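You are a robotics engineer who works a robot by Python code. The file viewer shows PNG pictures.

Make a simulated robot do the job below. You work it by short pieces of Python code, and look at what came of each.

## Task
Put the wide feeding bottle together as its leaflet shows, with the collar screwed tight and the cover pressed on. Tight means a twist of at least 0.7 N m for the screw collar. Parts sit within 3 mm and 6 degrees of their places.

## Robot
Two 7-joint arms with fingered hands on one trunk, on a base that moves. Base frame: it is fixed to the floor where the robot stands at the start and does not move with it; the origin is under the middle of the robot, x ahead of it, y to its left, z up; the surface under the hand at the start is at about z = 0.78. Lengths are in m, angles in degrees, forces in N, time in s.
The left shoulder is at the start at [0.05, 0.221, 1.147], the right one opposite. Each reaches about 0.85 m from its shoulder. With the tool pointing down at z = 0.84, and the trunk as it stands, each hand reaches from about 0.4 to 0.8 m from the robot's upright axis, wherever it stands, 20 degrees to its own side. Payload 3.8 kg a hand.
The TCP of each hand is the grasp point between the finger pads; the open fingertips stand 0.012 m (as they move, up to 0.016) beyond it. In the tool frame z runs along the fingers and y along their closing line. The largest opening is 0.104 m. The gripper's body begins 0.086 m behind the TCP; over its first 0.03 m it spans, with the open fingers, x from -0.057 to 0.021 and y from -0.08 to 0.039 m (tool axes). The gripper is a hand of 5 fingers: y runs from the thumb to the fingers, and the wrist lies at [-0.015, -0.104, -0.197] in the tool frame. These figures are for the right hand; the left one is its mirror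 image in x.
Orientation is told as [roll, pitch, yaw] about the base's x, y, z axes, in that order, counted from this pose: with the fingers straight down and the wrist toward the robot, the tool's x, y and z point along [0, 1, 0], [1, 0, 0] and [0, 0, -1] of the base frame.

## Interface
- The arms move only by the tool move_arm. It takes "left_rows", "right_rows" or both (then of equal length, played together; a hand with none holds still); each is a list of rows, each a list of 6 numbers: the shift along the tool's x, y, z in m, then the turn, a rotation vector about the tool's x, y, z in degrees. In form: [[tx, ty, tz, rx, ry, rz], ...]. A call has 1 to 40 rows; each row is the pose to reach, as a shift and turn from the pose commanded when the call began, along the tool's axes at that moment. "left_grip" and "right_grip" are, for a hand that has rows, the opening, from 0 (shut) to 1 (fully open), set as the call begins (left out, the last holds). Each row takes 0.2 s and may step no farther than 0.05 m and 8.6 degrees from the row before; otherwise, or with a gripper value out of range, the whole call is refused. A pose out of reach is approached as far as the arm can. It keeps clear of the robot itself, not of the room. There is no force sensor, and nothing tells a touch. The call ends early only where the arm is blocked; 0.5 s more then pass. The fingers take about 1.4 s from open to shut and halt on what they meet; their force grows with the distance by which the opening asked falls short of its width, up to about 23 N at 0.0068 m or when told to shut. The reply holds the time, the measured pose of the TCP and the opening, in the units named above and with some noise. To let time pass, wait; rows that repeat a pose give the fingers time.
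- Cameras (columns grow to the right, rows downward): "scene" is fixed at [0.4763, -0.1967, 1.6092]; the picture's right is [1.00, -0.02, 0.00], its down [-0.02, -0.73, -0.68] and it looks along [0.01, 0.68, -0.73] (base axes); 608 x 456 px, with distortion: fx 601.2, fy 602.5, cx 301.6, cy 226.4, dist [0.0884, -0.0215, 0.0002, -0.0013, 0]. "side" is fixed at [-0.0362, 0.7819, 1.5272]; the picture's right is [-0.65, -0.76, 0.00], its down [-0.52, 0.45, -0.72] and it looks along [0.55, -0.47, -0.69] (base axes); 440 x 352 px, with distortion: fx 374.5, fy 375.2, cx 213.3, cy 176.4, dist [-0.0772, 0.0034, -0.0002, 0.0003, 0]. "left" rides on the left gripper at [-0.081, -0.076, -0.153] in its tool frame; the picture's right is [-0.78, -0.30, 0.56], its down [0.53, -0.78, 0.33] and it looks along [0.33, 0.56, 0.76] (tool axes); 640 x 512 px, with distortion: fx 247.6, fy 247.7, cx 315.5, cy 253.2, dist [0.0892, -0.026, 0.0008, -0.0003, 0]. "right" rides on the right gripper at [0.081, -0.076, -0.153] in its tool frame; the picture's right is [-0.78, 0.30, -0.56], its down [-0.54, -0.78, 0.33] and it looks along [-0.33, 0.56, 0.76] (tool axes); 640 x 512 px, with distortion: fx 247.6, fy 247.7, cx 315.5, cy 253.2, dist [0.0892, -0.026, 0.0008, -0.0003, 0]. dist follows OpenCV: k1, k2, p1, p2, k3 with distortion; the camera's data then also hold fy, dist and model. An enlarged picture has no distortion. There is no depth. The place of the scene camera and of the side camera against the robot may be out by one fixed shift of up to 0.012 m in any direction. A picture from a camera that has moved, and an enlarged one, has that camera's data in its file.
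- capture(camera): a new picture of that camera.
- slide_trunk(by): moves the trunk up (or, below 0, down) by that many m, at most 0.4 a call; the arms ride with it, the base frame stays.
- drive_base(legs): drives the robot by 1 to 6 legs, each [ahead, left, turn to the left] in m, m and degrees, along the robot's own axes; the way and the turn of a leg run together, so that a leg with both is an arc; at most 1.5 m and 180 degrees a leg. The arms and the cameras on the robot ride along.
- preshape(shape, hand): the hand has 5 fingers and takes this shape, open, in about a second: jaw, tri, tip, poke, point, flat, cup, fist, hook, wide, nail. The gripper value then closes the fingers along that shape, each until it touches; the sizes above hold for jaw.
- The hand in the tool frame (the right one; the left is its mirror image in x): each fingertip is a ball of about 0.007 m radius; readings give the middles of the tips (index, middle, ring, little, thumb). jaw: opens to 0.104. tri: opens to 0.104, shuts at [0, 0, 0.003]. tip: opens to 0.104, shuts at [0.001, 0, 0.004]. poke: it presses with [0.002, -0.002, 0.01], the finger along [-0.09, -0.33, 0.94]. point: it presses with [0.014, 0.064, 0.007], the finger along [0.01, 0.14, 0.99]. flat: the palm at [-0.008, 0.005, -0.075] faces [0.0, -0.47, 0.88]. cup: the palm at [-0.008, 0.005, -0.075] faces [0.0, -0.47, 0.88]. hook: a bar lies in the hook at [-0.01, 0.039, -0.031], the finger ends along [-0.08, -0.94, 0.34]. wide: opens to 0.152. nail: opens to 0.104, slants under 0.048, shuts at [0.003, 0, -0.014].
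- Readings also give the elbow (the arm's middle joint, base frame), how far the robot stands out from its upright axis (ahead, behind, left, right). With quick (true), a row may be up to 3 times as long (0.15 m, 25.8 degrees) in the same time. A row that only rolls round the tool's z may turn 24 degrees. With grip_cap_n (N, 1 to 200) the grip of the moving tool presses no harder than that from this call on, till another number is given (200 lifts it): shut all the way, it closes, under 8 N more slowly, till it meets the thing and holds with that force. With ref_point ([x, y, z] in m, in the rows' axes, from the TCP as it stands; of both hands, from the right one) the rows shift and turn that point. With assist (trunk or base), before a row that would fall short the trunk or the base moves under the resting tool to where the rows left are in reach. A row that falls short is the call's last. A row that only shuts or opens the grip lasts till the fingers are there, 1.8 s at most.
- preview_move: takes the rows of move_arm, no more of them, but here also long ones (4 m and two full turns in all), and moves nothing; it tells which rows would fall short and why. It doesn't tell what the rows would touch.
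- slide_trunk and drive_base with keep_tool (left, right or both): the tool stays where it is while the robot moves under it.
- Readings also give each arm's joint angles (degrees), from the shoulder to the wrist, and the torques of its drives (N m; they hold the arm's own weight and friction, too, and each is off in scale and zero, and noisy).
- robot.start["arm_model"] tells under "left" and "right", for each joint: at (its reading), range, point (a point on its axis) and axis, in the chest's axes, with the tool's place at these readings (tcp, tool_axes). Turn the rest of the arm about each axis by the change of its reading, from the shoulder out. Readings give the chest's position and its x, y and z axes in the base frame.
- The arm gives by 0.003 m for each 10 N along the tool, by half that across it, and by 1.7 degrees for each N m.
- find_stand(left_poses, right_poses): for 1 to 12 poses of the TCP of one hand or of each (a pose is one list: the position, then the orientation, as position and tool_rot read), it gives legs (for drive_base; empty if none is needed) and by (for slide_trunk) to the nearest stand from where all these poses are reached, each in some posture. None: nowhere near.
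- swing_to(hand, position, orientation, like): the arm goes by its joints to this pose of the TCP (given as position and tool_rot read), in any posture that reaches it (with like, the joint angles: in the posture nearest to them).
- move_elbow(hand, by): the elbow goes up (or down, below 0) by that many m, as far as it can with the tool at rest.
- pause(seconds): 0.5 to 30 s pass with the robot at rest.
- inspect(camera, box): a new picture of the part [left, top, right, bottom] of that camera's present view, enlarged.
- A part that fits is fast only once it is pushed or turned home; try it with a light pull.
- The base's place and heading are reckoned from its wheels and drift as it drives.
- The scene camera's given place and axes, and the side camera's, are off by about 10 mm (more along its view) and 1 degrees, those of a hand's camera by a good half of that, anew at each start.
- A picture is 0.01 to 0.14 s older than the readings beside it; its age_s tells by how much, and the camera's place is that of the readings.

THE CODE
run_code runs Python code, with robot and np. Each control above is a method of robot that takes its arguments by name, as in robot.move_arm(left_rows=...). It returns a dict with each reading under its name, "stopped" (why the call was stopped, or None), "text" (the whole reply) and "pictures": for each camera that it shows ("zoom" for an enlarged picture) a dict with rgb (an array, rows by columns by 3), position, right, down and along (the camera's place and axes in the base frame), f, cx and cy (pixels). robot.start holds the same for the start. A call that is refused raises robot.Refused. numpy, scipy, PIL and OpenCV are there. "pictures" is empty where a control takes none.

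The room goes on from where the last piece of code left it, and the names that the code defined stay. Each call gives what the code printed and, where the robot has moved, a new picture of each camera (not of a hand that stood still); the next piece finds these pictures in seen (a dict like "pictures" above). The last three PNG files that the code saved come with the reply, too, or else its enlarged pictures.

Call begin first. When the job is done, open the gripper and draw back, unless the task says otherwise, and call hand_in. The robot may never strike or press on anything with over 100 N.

Request:
begin()

```text
The code runs in /workdir/runs/start0.
t: 0.0
left_position: [0.4106, 0.4556, 1.1087]
left_tool_rot: [0.0, 0.1, 0.0]
left_opening: 0.1035
left_shape: jaw
left_fingertips: [[-0.0063, 0.0585, 0.0032], [0.0106, 0.0582, 0.0045], [0.0287, 0.0595, -0.0002], [0.0432, 0.0572, -0.0192], [0.0002, -0.059, 0.0019]]
left_joint angles: [26.6, 62.4, 31.2, 113.5, 69.1, -109.0, 8.1]
left_joint torques: [7.21, 10.32, 5.11, 1.37, -0.1, 0.68, 0.01]
left_elbow: [0.1133, 0.485, 1.0407]
right_position: [0.4264, 0.0599, 1.1147]
right_tool_rot: [0.1, 0.0, 0.0]
right_opening: 0.1039
right_shape: jaw
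right_fingertips: [[0.0059, 0.0575, 0.0023], [-0.0113, 0.0593, 0.0037], [-0.0287, 0.059, -0.0007], [-0.0427, 0.0573, -0.0189], [0.0003, -0.0594, 0.0021]]
right_joint angles: [109.3, 14.9, -71.7, 107.8, -111.3, 107.2, -94.5]
right_joint torques: [18.38, 0.49, 7.95, -0.53, -1.01, -0.04, 0.14]
right_elbow: [0.3355, -0.2708, 1.2122]
trunk travel left (down, up): [-0.225, 0.231]
robot x, y, heading: [0.0033, 0.0019, -0.1]
stands out: [0.503, 0.329, 0.554, 0.329]
chest position: [0.0111, -0.0003, 1.1534]
chest axes: [[0.99, 0.0, -0.1411], [0.0, 1.0, -0.0001], [0.1411, 0.0001, 0.99]]
at 0 s; pictures: scene, right, left, side
```

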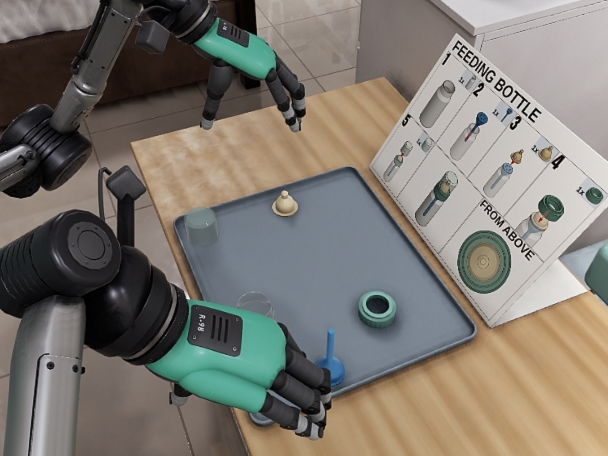

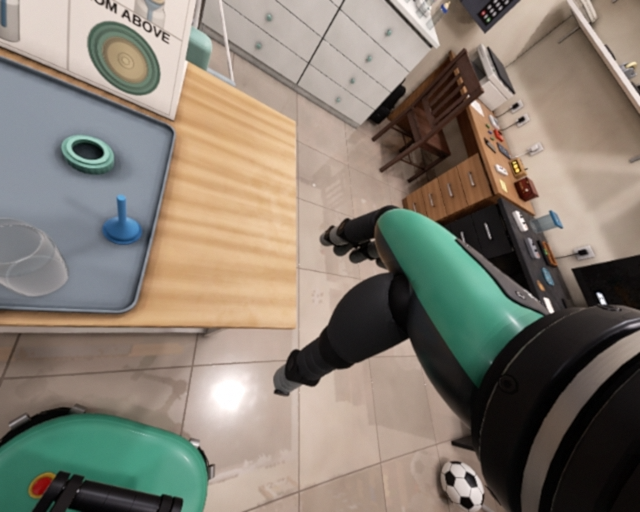

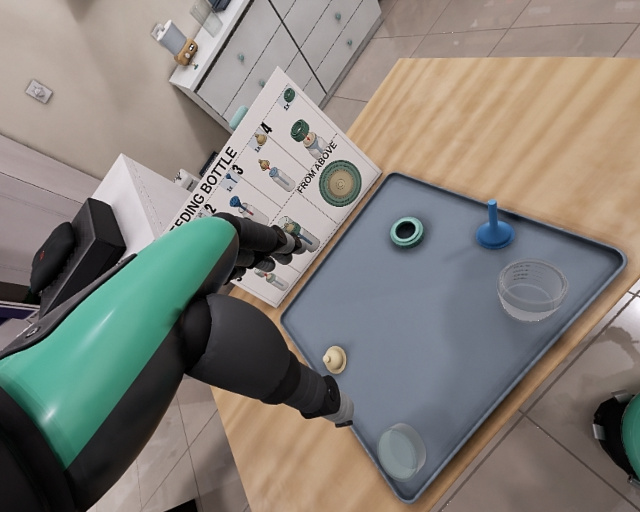

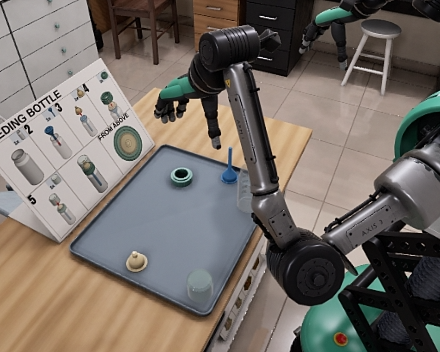

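```python
from PIL import Image
import json
print(robot.start.keys())
print(json.dumps(robot.start['arm_model']))
def sv(p,n): Image.fromarray(p['rgb']).save(n)
r=robot.inspect(camera='scene',box=[365,25,608,250]); sv(r['pictures']['zoom'],'a.png')
print({k:v for k,v in r['pictures']['zoom'].items() if k!='rgb'}, r['pictures']['zoom']['rgb'].shape)
r=robot.inspect(camera='scene',box=[370,130,560,320]); sv(r['pictures']['zoom'],'b.png')
r=robot.inspect(camera='side',box=[0,55,170,245]); sv(r['pictures']['zoom'],'c.png')
```

```text
dict_keys(['stopped', 'text', 't', 'left_position', 'left_tool_rot', 'left_opening', 'left_shape', 'left_fingertips', 'left_joint angles', 'left_joint torques', 'left_elbow', 'right_position', 'right_tool_rot', 'right_opening', 'right_shape', 'right_fingertips', 'right_joint angles', 'right_joint torques', 'right_elbow', 'trunk travel left (down, up)', 'robot x, y, heading', 'stands out', 'chest position', 'chest axes', 'pictures', 'arm_model'])
{"left": {"at": [26.6, 62.39, 31.21, 113.52, 69.12, -109.03, 8.14], "range": [[-66.0, 170.0], [-23.0, 147.0], [-147.0, 147.0], [2.0, 144.0], [-164.0, 164.0], [-115.0, 115.0], [-172.0, 172.0]], "point": [[0.0397, 0.1519, 0.0002], [0.0397, 0.2209, 0.0003], [0.0579, 0.2986, -0.036], [0.1168, 0.4868, -0.0972], [0.1742, 0.4997, -0.0054], [0.27, 0.4699, 0.1938], [0.309, 0.4699, 0.155]], "axis": [[0.0, -1.0, -0.0001], [0.8941, 0.0, 0.4479], [-0.2075, -0.8862, 0.4142], [0.8027, -0.3963, -0.4456], [-0.4298, 0.1336, -0.893], [-0.1002, -0.9899, -0.0999], [-0.7082, 0.0005, 0.706]], "slides": [false, false, false, false, false, false, false], "tcp": [0.4012, 0.4548, 0.0132], "tool_axes": [[0.0003, 1.0, -0.0004], [0.99, -0.0003, 0.1407], [0.1407, -0.0004, -0.99]]}, "right": {"at": [109.26, 14.94, -71.71, 107.78, -111.3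, 107.21, -94.49], "range": [[-66.0, 170.0], [-23.0, 147.0], [-147.0, 147.0], [2.0, 144.0], [-164.0, 164.0], [-115.0, 115.0], [-172.0, 172.0]], "point": [[0.0397, -0.1522, 0.0002], [0.0397, -0.2213, 0.0002], [0.1196, -0.2438, 0.0281], [0.3098, -0.2694, 0.1045], [0.3202, -0.1685, 0.1443], [0.2852, 0.0439, 0.2027], [0.3241, 0.0439, 0.1639]], "axis": [[0.0, -1.0, -0.0001], [0.3301, 0.0001, -0.944], [0.912, -0.2579, 0.3189], [-0.3898, -0.3033, 0.8695], [-0.157, 0.9523, 0.2618], [-0.7039, 0.0781, -0.706], [0.7082, 0.0001, -0.706]], "slides": [false, false, false, false, false, false, false], "tcp": [0.4163, 0.0589, 0.0221], "tool_axes": [[-0.0003, 1.0, -0.0001], [0.9901, 0.0003, 0.1407], [0.1407, -0.0001, -0.9901]]}}
{'position': array([ 0.4763, -0.1967,  1.6092]), 'right': array([ 0.9998, -0.0214,  0.    ]), 'down': array([-0.0157, -0.7324, -0.6807]), 'along': array([ 0.0146,  0.6805, -0.7326]), 'f': 1227.2, 'cx': -13.7, 'cy': 406.2, 'age_s': 0.116} (454, 608, 3)
at 0 s; pictures: a.png, b.png, c.png
```

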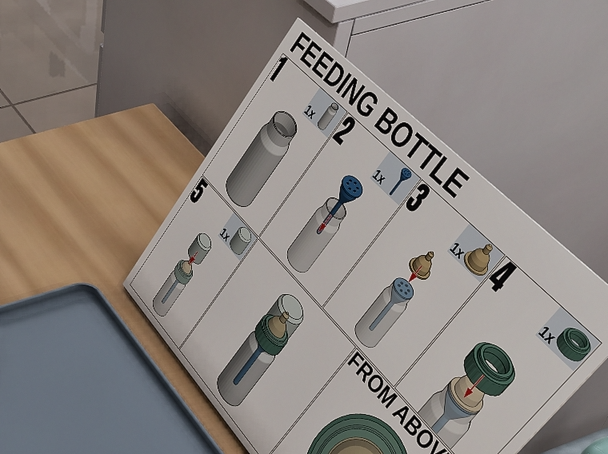

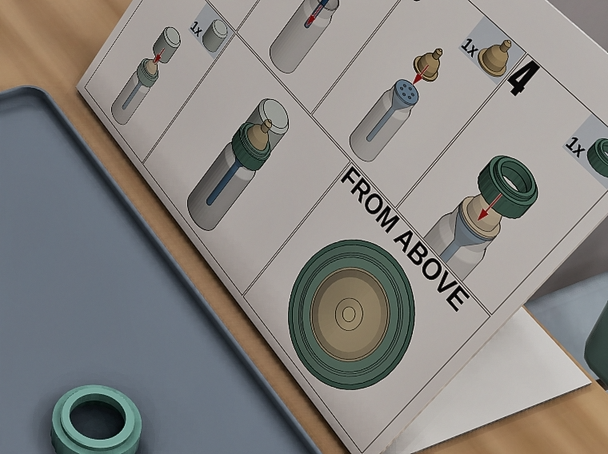

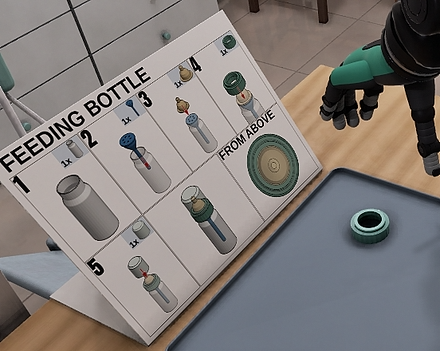

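```python
def zoom(cam,box,n=None,up=1):
    r=robot.inspect(camera=cam,box=box); p=r['pictures']['zoom']
    if n:
        im=Image.fromarray(p['rgb'])
        if up!=1: im=im.resize((int(im.width*up),int(im.height*up)),Image.LANCZOS)
        im.save(n)
    return p
z1=zoom('scene',[410,70,520,170],'a.png',1.5)
z2=zoom('scene',[480,130,608,260],'b.png',1.5)
z3=zoom('scene',[370,130,480,230],'c.png',1.5)
```

```text
at 0 s; pictures: a.png, b.png, c.png
```

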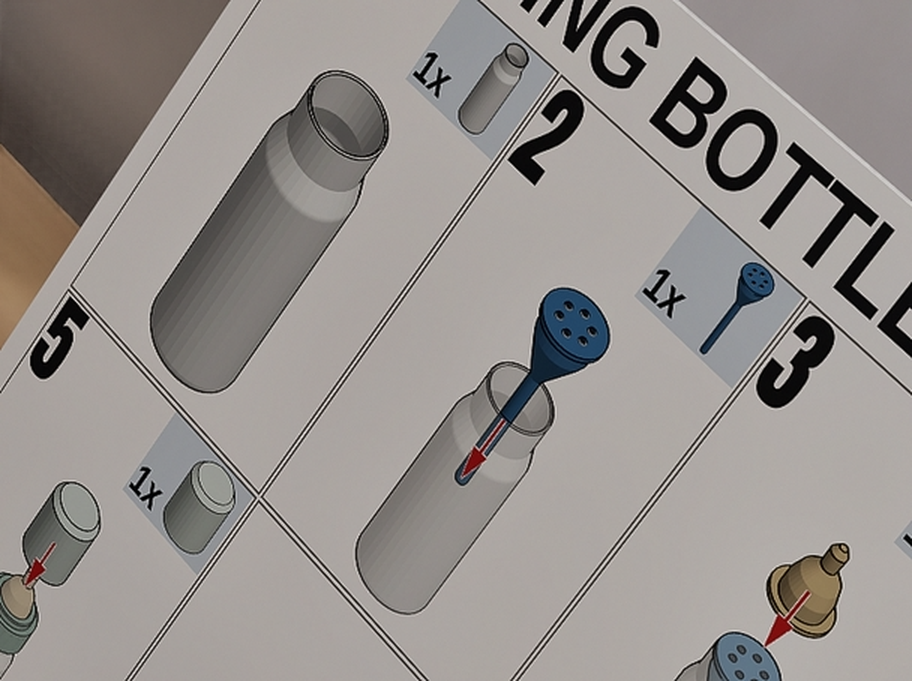

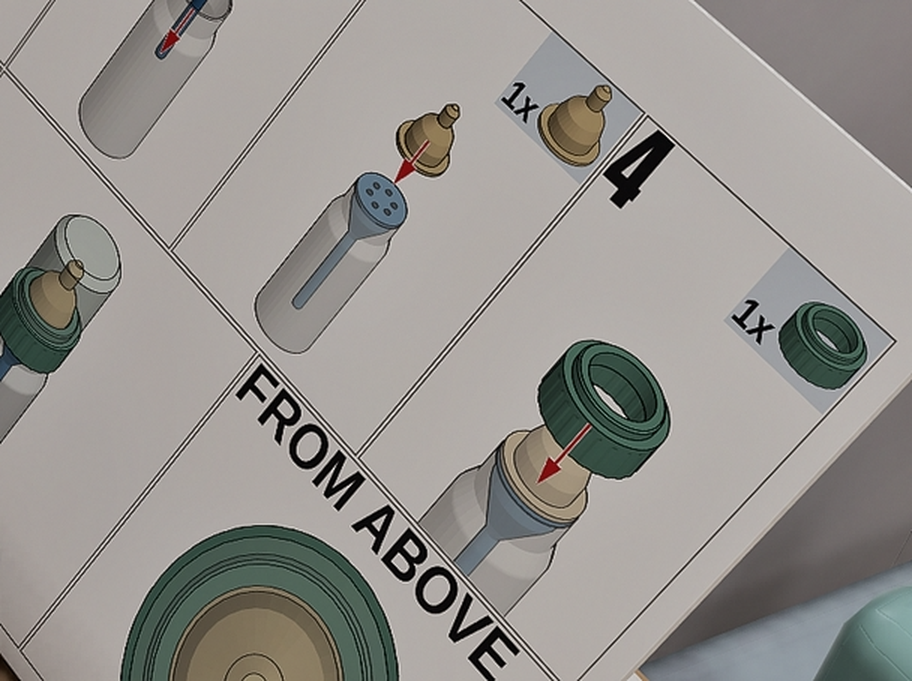

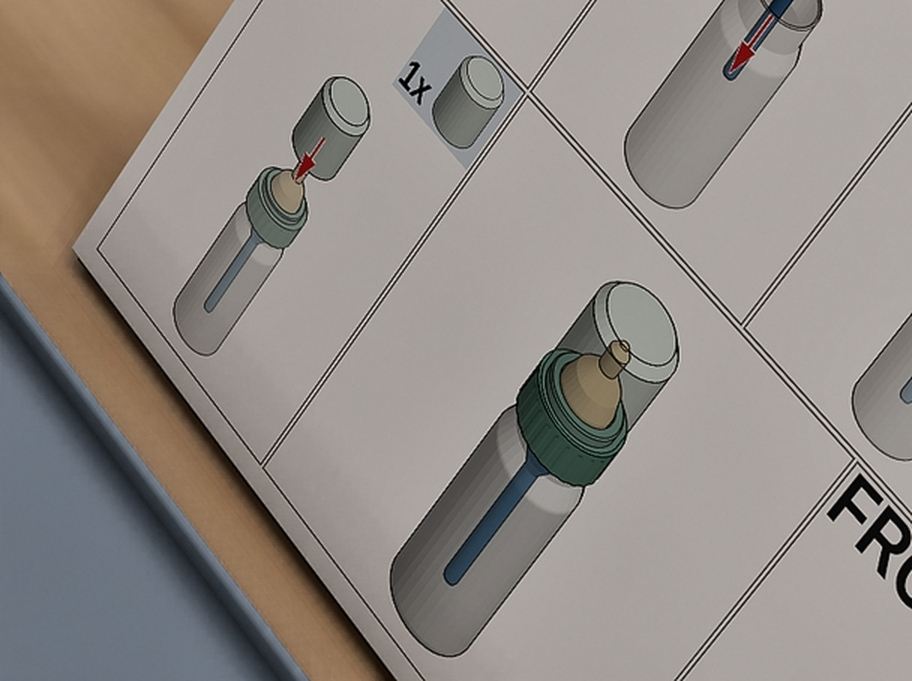

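```python
z1=zoom('left',[460,185,590,330],'a.png',1.5)
z2=zoom('left',[300,330,440,500],'b.png',1.5)
z3=zoom('right',[0,120,170,310],'c.png',1.5)
```

```text
at 0 s; pictures: a.png, b.png, c.png
```

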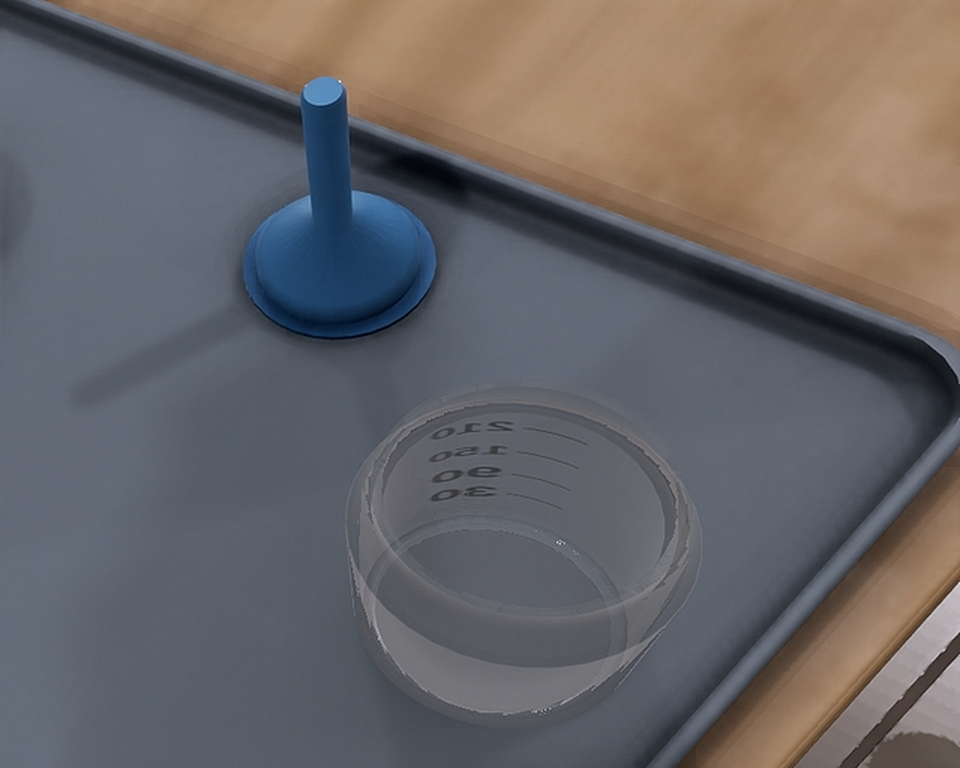

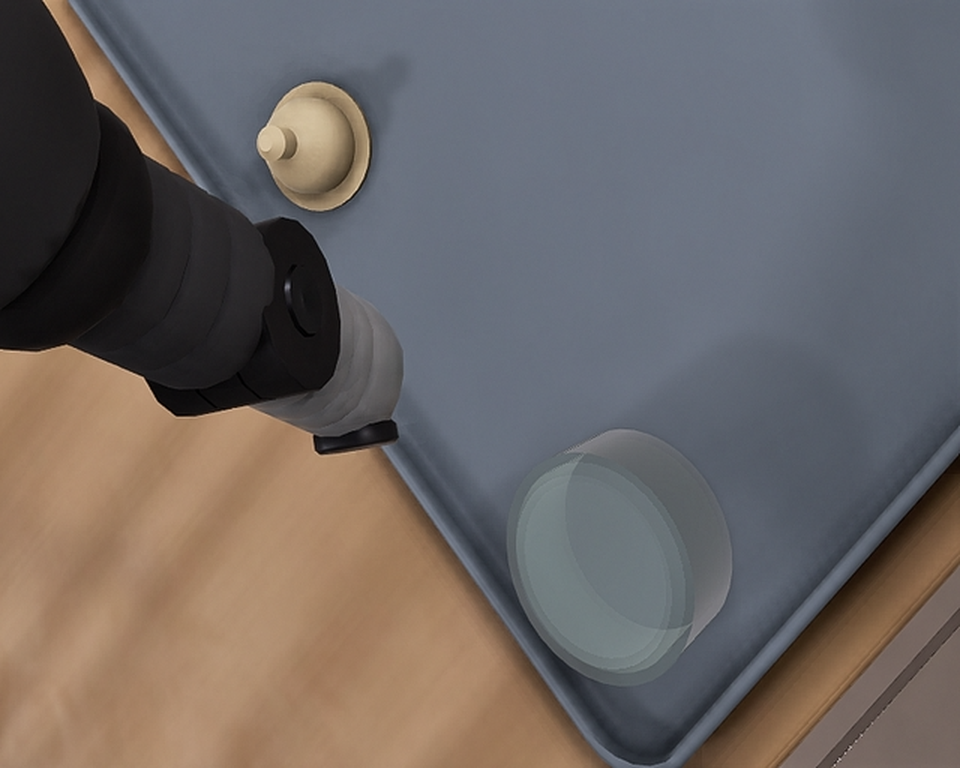

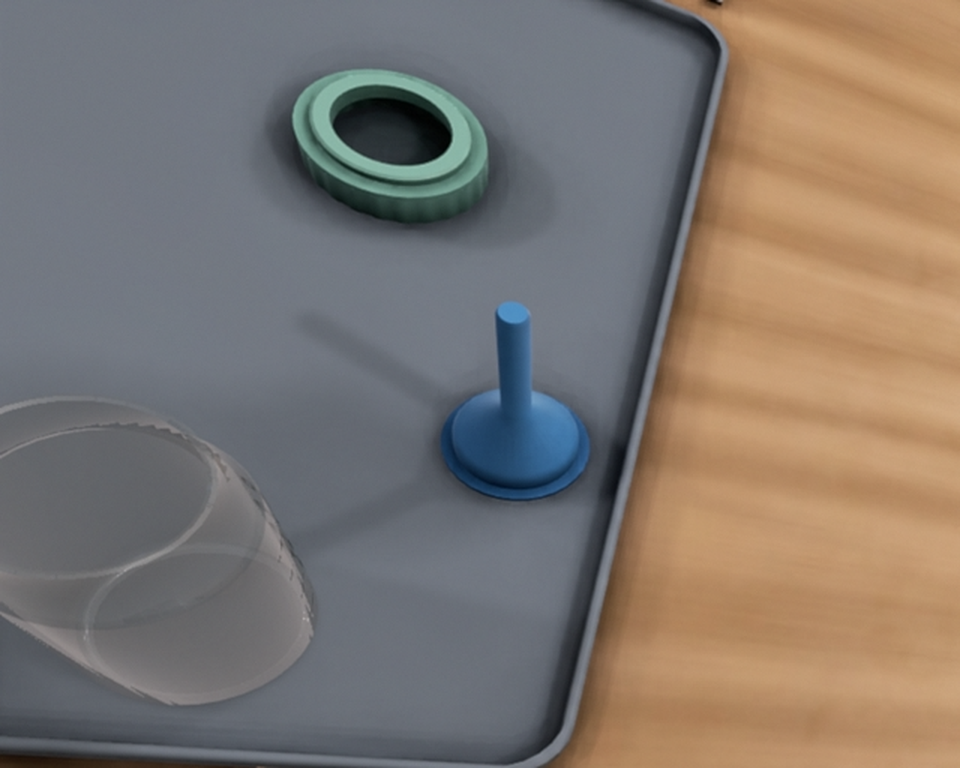

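```python
import cv2
from scipy.spatial.transform import Rotation as Rot
from scipy.optimize import least_squares
np.set_printoptions(precision=4,suppress=True,linewidth=160)
print({k:v for k,v in robot.start['pictures']['left'].items() if k!='rgb'})
def Kof(p):
    return np.array([[p['f'],0,p['cx']],[0,p.get('fy',p['f']),p['cy']],[0,0,1.]]), np.array(p.get('dist',[0,0,0,0,0]),float)
def Rc(p): return np.array([p['right'],p['down'],p['along']],float)
def ray(p,u,v):
    K,d=Kof(p); xy=cv2.undistortPoints(np.array([[[u,v]]],float),K,d)[0,0]
    w=Rc(p).T@np.array([xy[0],xy[1],1.]); return np.array(p['position'],float), w/np.linalg.norm(w)
def proj(p,X):
    K,d=Kof(p); X=np.atleast_2d(X); c=(X-np.array(p['position']))@Rc(p).T
    return cv2.projectPoints(c.reshape(-1,1,3),np.zeros(3),np.zeros(3),K,d)[0].reshape(-1,2)
def atz(p,u,v,z):
    o,w=ray(p,u,v); return o+w*(z-o[2])/w[2]
def tri(*obs):
    A=np.zeros((3,3));b=np.zeros(3);rs=[ray(*o) for o in obs]
    for o,w in rs:
        M=np.eye(3)-np.outer(w,w);A+=M;b+=M@o
    X=np.linalg.solve(A,b)
    return X,[round(float(np.linalg.norm(np.cross(X-o,w))),4) for o,w in rs]
S=robot.start['pictures']
zl=z1;zl2=z2;zr=z3
print('vent tip',tri((zl,323/1.5,92/1.5),(zr,513/1.5,313/1.5)))
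print('vent base',tri((zl,340/1.5,265/1.5),(zr,516/1.5,444/1.5)))
print('vent tip',tri((S['scene'],331,330),(S['side'],230,149)))
print('collar',tri((S['left'],406,230),(zr,391/1.5,124/1.5)),tri((S['scene'],377,303),(S['side'],181,174)))
print('teat tip',tri((zl2,271/1.5,143/1.5),(S['scene'],284,192),(S['side'],134,253)))
print('cover top',tri((zl2,600/1.5,568/1.5),(S['scene'],200,218),(S['side'],200,280)))
print('bottle top',tri((zl,527/1.5,505/1.5),(S['scene'],254,305)))
```

```text
{'position': array([0.335 , 0.3741, 1.2602]), 'right': array([-0.2964, -0.7771, -0.5553]), 'down': array([-0.7758,  0.535 , -0.3347]), 'along': array([ 0.5571,  0.3315, -0.7614]), 'f': 247.6, 'cx': 315.5, 'cy': 253.2, 'fy': 247.7, 'dist': array([ 0.0892, -0.026 ,  0.0008, -0.0003,  0.    ]), 'model': 'radial', 'age_s': 0.086}
vent tip (array([0.5192, 0.2652, 0.8828]), [0.0054, 0.0054])
vent base (array([0.5175, 0.2655, 0.7736]), [0.007, 0.007])
vent tip (array([0.5195, 0.2579, 0.9033]), [0.0085, 0.0085])
collar (array([0.6047, 0.3748, 0.7912]), [0.006, 0.006]) (array([0.6022, 0.3621, 0.8183]), [0.0082, 0.0082])
teat tip (array([0.4465, 0.6096, 0.8347]), [0.0123, 0.0145, 0.0072])
cover top (array([0.2975, 0.5428, 0.8416]), [0.0117, 0.0154, 0.008])
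bottle top (array([0.4092, 0.3027, 0.9051]), [0.0107, 0.0107])
at 0 s; pictures: none, as the robot has not moved
```

```python
import pickle
R0=np.array([[0,1,0],[1,0,0],[0,0,-1.]]).T
def rpy2R(r): return Rot.from_euler('xyz',r,degrees=True).as_matrix()@R0
def R2rpy(R): return Rot.from_matrix(R@R0.T).as_euler('xyz',degrees=True)
last={'r':robot.start}
def upd(r):
    if 'left_position' in r: last['r']=r
    return r
def meas(h,r=None):
    r=r or last['r']; return np.array(r[h+'_position'],float),rpy2R(r[h+'_tool_rot'])
cmd={h:meas(h) for h in('left','right')}
def mkrows(h,wps,step=0.03,astep=7.5,start=None):
    p0,Ra=start or cmd[h]; rows=[]; p,R=p0,Ra
    for (q,Q) in wps:
        q=np.array(q,float); rv=Rot.from_matrix(R.T@Q).as_rotvec()
        n=max(1,int(np.ceil(max(np.linalg.norm(q-p)/step,np.degrees(np.linalg.norm(rv))/astep)-1e-9)))
        for i in range(1,n+1):
            pi=p+(q-p)*i/n; Ri=R@Rot.from_rotvec(rv*i/n).as_matrix()
            rows.append((pi,Ri))
        p,R=q,Q
    return rows
def rel(base,poses):
    p0,Ra=base
    return [[float(x) for x in np.r_[Ra.T@(p-p0),np.degrees(Rot.from_matrix(Ra.T@R).as_rotvec())]] for p,R in poses]
def show(h,r=None):
    r=r or last['r']; p,R=meas(h,r); pc,Rcm=cmd[h]
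    print(h,'pos',p,'rpy',r[h+'_tool_rot'],'open',r[h+'_opening'],'err mm',np.round((p-pc)*1000,1),'deg',np.round(np.degrees(Rot.from_matrix(R@Rcm.T).as_rotvec()),1),'q',r[h+'_joint angles'],'stopped',r['stopped'])
def go(h,wps,grip=None,step=0.03,astep=7.5,hold=0,quiet=False,**kw):
    if isinstance(wps,tuple): wps=[wps]
    poses=mkrows(h,wps,step,astep); poses+= [poses[-1]]*hold
    for i in range(0,len(poses),40):
        ch=poses[i:i+40]; a={h+'_rows':rel(cmd[h],ch)}
        if grip is not None and i==0: a[h+'_grip']=grip
        r=upd(robot.move_arm(**a,**kw)); cmd[h]=ch[-1]
        if r['stopped']:
            print('STOPPED',r['text']); cmd[h]=meas(h); break
    if not quiet: show(h)
    return r
def prev(h,wps):
    if isinstance(wps,tuple): wps=[wps]
    poses=mkrows(h,wps,0.1,20)
    r=robot.preview_move(**{h+'_rows':rel(cmd[h],poses)}); return r['text']
print(prev('left',([0.45,0.48,1.02],rpy2R([0,0,0]))))
print(prev('right',([0.42,0.06,1.05],rpy2R([0,0,70]))))
r=robot.capture(camera='left'); print(r.keys()); print(r['text'])
```

```text
every row is in reach
left fingertips at the last pose, as now bent (base frame): [[0.508, 0.473, 1.017], [0.509, 0.49, 1.016], [0.51, 0.507, 1.02], [0.507, 0.522, 1.039], [0.391, 0.479, 1.018]]
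every row is in reach
right fingertips at the last pose, as now bent (base frame): [[0.434, 0.116, 1.048], [0.45, 0.111, 1.047], [0.466, 0.105, 1.051], [0.48, 0.098, 1.07], [0.4, 0.004, 1.049]]
dict_keys(['stopped', 'text', 'taken', 'pictures'])
taken
at 0 s; pictures: scene, side
```

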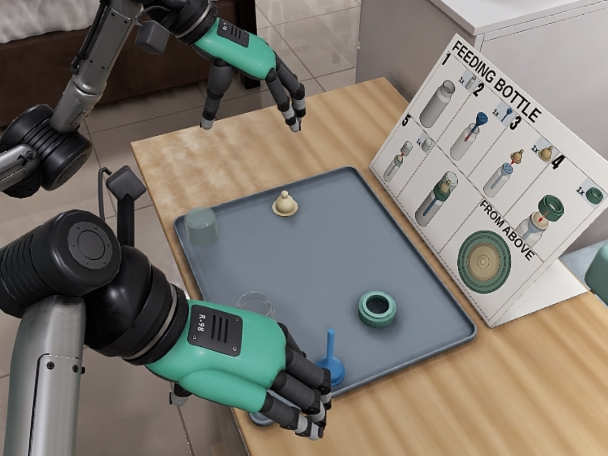

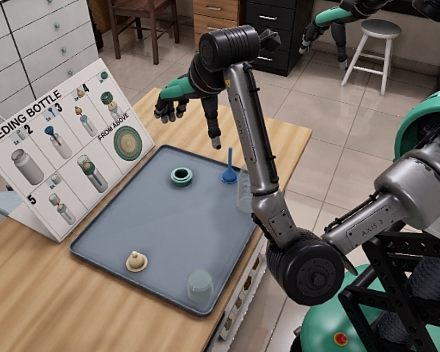

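```python
print('leaf TL',tri((S['scene'],457,34),(S['left'],229,283)))
print('leaf BL',tri((S['scene'],370,167),(S['side'],60,242),(S['left'],277,306)))
print('leaf BR',tri((S['scene'],490,325),(S['side'],155,143),(S['left'],382,172),(S['right'],175,119)))
print('leaf TR',tri((S['side'],101,58),(S['left'],278,66)))
for n,uv in dict(a=(132,143),b=(385,77),c=(250,455)).items(): print(n,atz(S['scene'],*uv,0.78))
for n,uv in dict(a=(296,328),b=(296,121),c=(0,332)).items(): print(n,atz(S['right'],*uv,0.775))
for uv in [(172,214),(355,165),(480,335),(250,428)]: print('tray',atz(S['scene'],*uv,0.79))
r=go('right',([0.42,0.08,1.05],rpy2R([0,0,60])))
print(r['text']); print(r['pictures'].keys())
```

```text
leaf TL (array([0.7536, 0.8383, 0.9303]), [0.0887, 0.0887])
leaf BL (array([0.6215, 0.7221, 0.7911]), [0.014, 0.0083, 0.0129])
leaf BR (array([0.7761, 0.336 , 0.7947]), [0.0111, 0.0109, 0.0159, 0.0011])
leaf TR (array([0.8806, 0.3987, 1.0611]), [0.0057, 0.0057])
a [0.1356 0.8242 0.78  ]
b [0.7058 1.0628 0.78  ]
c [0.4126 0.1459 0.78  ]
a [ 0.5146 -0.0976  0.775 ]
b [1.0875 0.1433 0.775 ]
c [0.343  0.2784 0.775 ]
tray [0.2488 0.6014 0.79  ]
tray [0.6059 0.7334 0.79  ]
tray [0.7696 0.3245 0.79  ]
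tray [0.4118 0.1794 0.79  ]
right pos [0.4202 0.079  1.0508] rpy [-0.2, 0.2, 60.0] open 0.1039 err mm [ 0.2 -1.   0.8] deg [-0.3 -0.1  0. ] q [96.0, 26.5, -71.2, 111.0, -100.6, 73.9, -155.2] stopped None
t: 2.2
left_position: [0.4109, 0.4556, 1.1087]
left_tool_rot: [0.0, 0.2, 0.0]
left_opening: 0.1035
left_shape: jaw
left_fingertips: [[-0.0063, 0.0585, 0.0032], [0.0106, 0.0582, 0.0045], [0.0287, 0.0595, -0.0002], [0.0432, 0.0572, -0.0192], [0.0002, -0.059, 0.0019]]
left_joint angles: [26.3, 62.1, 31.2, 113.6, 68.9, -108.9, 8.0]
left_joint torques: [7.31, 10.54, 4.89, 1.43, -0.06, 0.74, 0.01]
left_elbow: [0.1126, 0.4854, 1.0374]
right_position: [0.4202, 0.079, 1.0508]
right_tool_rot: [-0.2, 0.2, 60.0]
right_opening: 0.1039
right_shape: jaw
right_fingertips: [[0.0059, 0.0575, 0.0023], [-0.0113, 0.0593, 0.0037], [-0.0287, 0.059, -0.0007], [-0.0427, 0.0573, -0.0189], [0.0003, -0.0594, 0.0021]]
right_joint angles: [96.0, 26.5, -71.2, 111.0, -100.6, 73.9, -155.2]
right_joint torques: [19.13, -0.48, 8.84, 0.39, -0.25, -0.88, 0.12]
right_elbow: [0.3254, -0.3254, 1.1499]
right joints allow a turn about the tool's z of: [360.0, -10.0]
trunk travel left (down, up): [-0.225, 0.231]
robot x, y, heading: [0.0033, 0.0019, -0.1]
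stands out: [0.496, 0.329, 0.553, 0.389]
chest position: [0.0112, -0.001, 1.1548]
chest axes: [[0.9903, 0.0, -0.1391], [0.0, 1.0, 0.0], [0.1391, 0.0, 0.9903]]
dict_keys([])
at 2 s; pictures: scene, right, side
```

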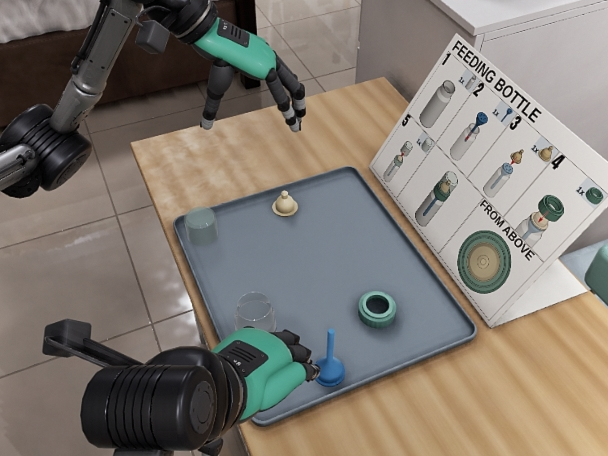

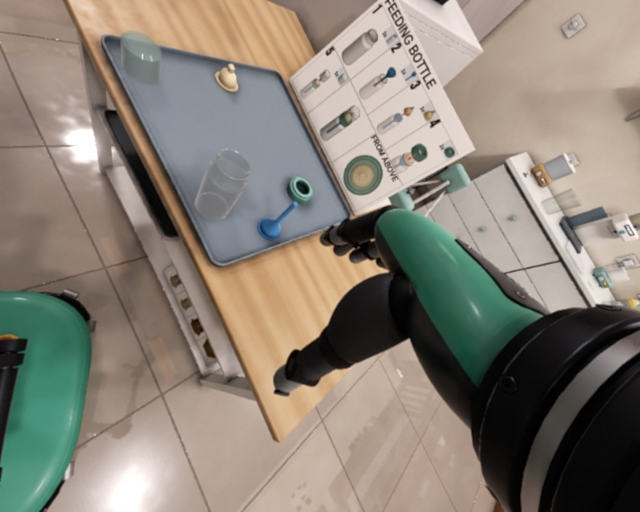

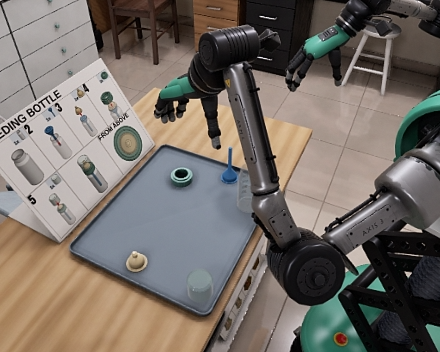

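```python
FE={'vent':np.array([0.519,0.263,0.885]),'teat':np.array([0.447,0.605,0.825]),'collar':np.array([0.604,0.372,0.80]),'leaf':np.array([0.76,0.55,0.92]),'bottle':np.array([0.405,0.30,0.85]),'cover':np.array([0.30,0.545,0.81])}
def cap(c): return robot.capture(camera=c)['pictures'][c]
def zoomat(c,X,size,full=None,n=None,up=1):
    full=full or cap(c); H,W=full['rgb'].shape[:2]
    d=(np.array(X)-full['position'])@full['along']
    if d<0.03: return None
    u,v=proj(full,X)[0]
    if not(0<u<W and 0<v<H): return None
    h=max(size*full['f']/d/2,H/14); w=h*W/H
    w=min(w,W/2);h=min(h,H/2)
    u=np.clip(u,w,W-w);v=np.clip(v,h,H-h)
    return zoom(c,[int(u-w),int(v-h),int(u+w),int(v+h)],n,up)
views=[]
def snap(h):
    r=upd(robot.pause(seconds=0.5)); f=cap(h)
    V={'h':h,'full':f,'tcp':meas(h),'cmd':cmd[h],'r':{k:v for k,v in r.items() if k!='pictures'}}
    for k,s in (('vent',0.16),('teat',0.12),('collar',0.12),('leaf',0.36),('bottle',0.18),('cover',0.12)):
        V[k]=zoomat(h,FE[k],s,f)
    views.append(V); return V
snap('right'); snap('left')
RP=[([0.42,0.08,1.05],[0,0,30]),([0.48,0.12,1.04],[25,0,45]),([0.45,0.10,1.02],[45,-10,45]),([0.45,0.12,1.05],[10,-30,50]),([0.50,0.12,1.05],[0,15,40]),([0.40,0.10,1.02],[30,-35,30])]
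for p,o in RP: print(p,o,prev('right',(p,rpy2R(o))).split('\n')[0])
LP=[([0.45,0.50,1.05],[0,0,0]),([0.45,0.50,1.05],[0,0,30]),([0.42,0.52,1.05],[0,0,-35]),([0.45,0.50,1.05],[0,-30,0]),([0.45,0.55,1.03],[-30,0,0]),([0.40,0.55,1.03],[-25,-25,-20]),([0.48,0.45,1.05],[20,0,15])]
for p,o in LP: print(p,o,prev('left',(p,rpy2R(o))).split('\n')[0])
```

```text
[0.42, 0.08, 1.05] [0, 0, 30] every row is in reach
[0.48, 0.12, 1.04] [25, 0, 45] every row is in reach
[0.45, 0.1, 1.02] [45, -10, 45] every row is in reach
[0.45, 0.12, 1.05] [10, -30, 50] every row is in reach
[0.5, 0.12, 1.05] [0, 15, 40] every row is in reach
[0.4, 0.1, 1.02] [30, -35, 30] every row is in reach
[0.45, 0.5, 1.05] [0, 0, 0] every row is in reach
[0.45, 0.5, 1.05] [0, 0, 30] every row is in reach
[0.42, 0.52, 1.05] [0, 0, -35] every row is in reach
[0.45, 0.5, 1.05] [0, -30, 0] every row is in reach
[0.45, 0.55, 1.03] [-30, 0, 0] every row is in reach
[0.4, 0.55, 1.03] [-25, -25, -20] every row is in reach
[0.48, 0.45, 1.05] [20, 0, 15] every row is in reach
at 3 s; pictures: scene, side, 030_zoom.png, 031_zoom.png, 032_zoom.png
```

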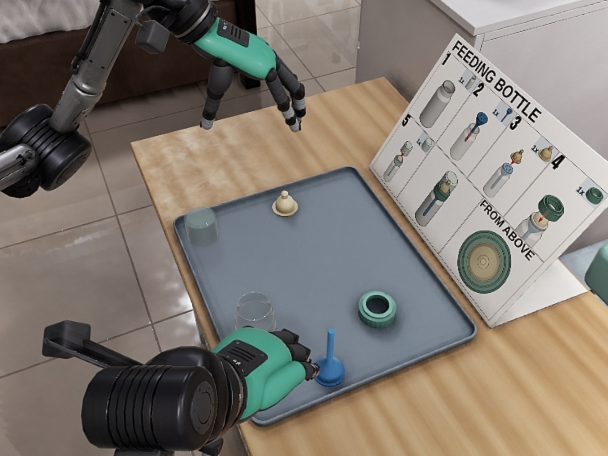

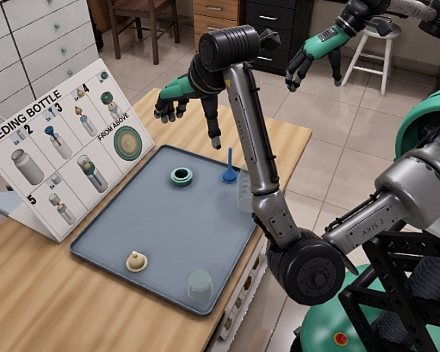

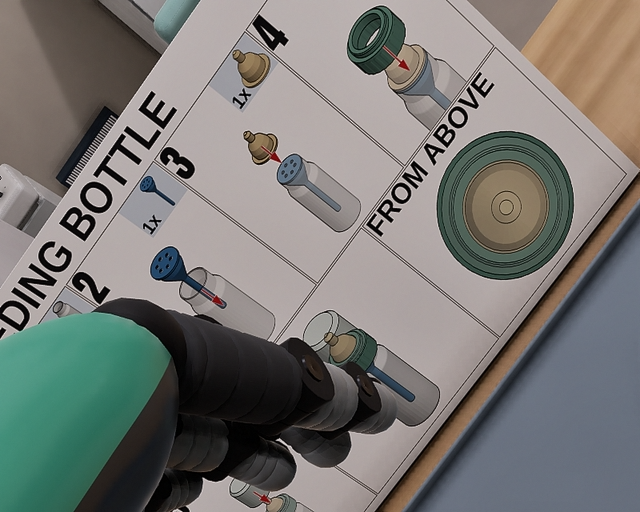

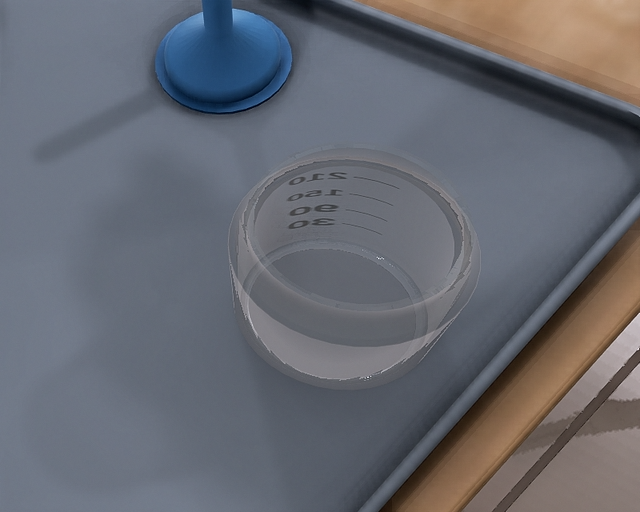

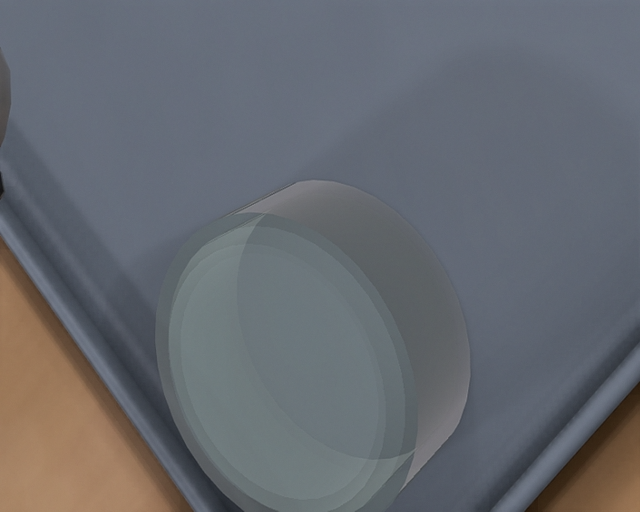

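```python
for p,o in RP:
    r=go('right',(p,rpy2R(o))); print(r['right_elbow'])
    if r['stopped']: break
    snap('right')
r=go('right',([0.42,0.0,1.08],rpy2R([0,0,30])))
for p,o in LP:
    r=go('left',(p,rpy2R(o))); print(r['left_elbow'])
    if r['stopped']: break
    snap('left')
r=go('left',([0.42,0.55,1.10],rpy2R([0,0,0])))
def sheet(ims,n,cols=4,w=400):
    ims=[cv2.resize(i,(w,int(w*0.8)),interpolation=cv2.INTER_AREA) if i is not None else np.zeros((int(w*.8),w,3),np.uint8) for i in ims]
    while len(ims)%cols: ims.append(np.zeros_like(ims[0]))
    Image.fromarray(np.vstack([np.hstack(ims[i:i+cols]) for i in range(0,len(ims),cols)])).save(n)
sheet([v['full']['rgb'] for v in views],'a.png')
```

```text
right pos [0.4204 0.0792 1.0503] rpy [0.1, -0.2, 29.8] open 0.1039 err mm [ 0.4 -0.8  0.3] deg [ 0.2 -0.1 -0.2] q [100.9, 22.5, -75.7, 115.1, -113.8, 85.3, -118.2] stopped None
[0.3285, -0.3068, 1.1691]
right pos [0.4805 0.1194 1.0404] rpy [25.0, 0.4, 45.2] open 0.1037 err mm [ 0.5 -0.6  0.4] deg [-0.3  0.3  0.2] q [87.8, 20.8, -67.3, 91.9, -94.2, 65.9, -149.1] stopped None
[0.333, -0.2962, 1.1092]
right pos [0.4485 0.0982 1.0203] rpy [45.0, -9.9, 45.0] open 0.1037 err mm [-1.5 -1.8  0.3] deg [-0.1  0.1  0. ] q [69.4, 32.1, -59.1, 102.2, -83.3, 51.0, -158.9] stopped None
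[0.2865, -0.3548, 1.0375]
right pos [0.4508 0.1199 1.0515] rpy [9.7, -29.8, 50.2] open 0.1037 err mm [ 0.8 -0.1  1.5] deg [-0.3 -0.1  0.1] q [75.8, 33.1, -65.4, 120.8, -130.1, 47.7, -140.6] stopped None
[0.2927, -0.3534, 1.0648]
right pos [0.501  0.1185 1.0498] rpy [-0.1, 15.2, 40.0] open 0.1037 err mm [ 1.  -1.5 -0.2] deg [-0.2  0.1  0. ] q [100.6, 3.6, -72.7, 74.8, -103.3, 88.6, -150.4] stopped None
[0.3435, -0.2138, 1.1713]
right pos [0.399  0.0993 1.022 ] rpy [29.9, -35.4, 29.8] open 0.1037 err mm [-1.  -0.7  2. ] deg [ 0.1 -0.4 -0.3] q [58.7, 42.7, -65.4, 136.1, -160.0, 41.6, -109.3] stopped None
[0.2391, -0.3984, 1.0117]
right pos [0.4204 0.0001 1.0801] rpy [-0.4, 0.2, 29.9] open 0.1037 err mm [0.4 0.1 0.1] deg [-0.4 -0.  -0.1] q [96.1, 35.3, -64.5, 122.6, -108.8, 90.4, -126.9] stopped None
left pos [0.4491 0.4987 1.0489] rpy [-0.1, 0.2, 0.0] open 0.1035 err mm [-0.9 -1.3 -1.1] deg [-0.1  0.2  0. ] q [17.0, 63.8, 30.0, 104.2, 67.7, -94.9, 0.4] stopped None
[0.0943, 0.492, 1.0355]
left pos [0.4505 0.4987 1.0506] rpy [0.1, -0.2, 30.1] open 0.1035 err mm [ 0.5 -1.3  0.6] deg [ 0.2 -0.1  0.1] q [16.7, 66.4, 25.0, 112.0, 51.9, -99.4, 33.1] stopped None
[0.0929, 0.4939, 1.0467]
left pos [0.4211 0.5198 1.0502] rpy [0.2, -0.1, -35.2] open 0.1035 err mm [ 1.1 -0.2  0.2] deg [ 0.1 -0.2 -0.2] q [20.0, 66.3, 30.9, 89.5, 87.6, -102.2, -38.3] stopped None
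[0.0974, 0.4949, 1.055]
left pos [0.4498 0.4998 1.0502] rpy [-0.4, -30.2, 0.3] open 0.1035 err mm [-0.2 -0.2  0.2] deg [-0.3 -0.2  0.1] q [8.1, 35.0, 50.2, 120.3, 60.2, -78.5, -14.7] stopped None
[0.0715, 0.4098, 0.9187]
left pos [0.4494 0.5496 1.0299] rpy [-30.2, 0.1, -0.3] open 0.1035 err mm [-0.6 -0.4 -0.1] deg [-0.2  0.1 -0.3] q [29.4, 59.8, 29.6, 73.6, 82.0, -99.8, -8.3] stopped None
[0.1227, 0.4819, 1.0311]
left pos [0.4001 0.55   1.0296] rpy [-24.7, -25.1, -20.0] open 0.1035 err mm [ 0.1  0.  -0.4] deg [ 0.2 -0.2  0.1] q [15.6, 53.2, 49.4, 75.8, 98.7, -101.8, -36.4] stopped None
[0.0909, 0.468, 0.9941]
left pos [0.479  0.4483 1.0498] rpy [20.0, 0.0, 15.0] open 0.1035 err mm [-1.  -1.7 -0.2] deg [ 0.  0. -0.] q [1.3, 106.0, 15.4, 114.9, 68.8, -75.8, 41.3] stopped None
[0.0889, 0.501, 1.2298]
left pos [0.4186 0.5508 1.1002] rpy [-0.1, -0.2, -0.1] open 0.1035 err mm [-1.4  0.8  0.2] deg [-0.1 -0.2 -0.1] q [17.1, 68.7, 37.2, 96.4, 72.1, -99.5, -6.6] stopped None
at 34 s; pictures: scene, right, left, side, a.png
```

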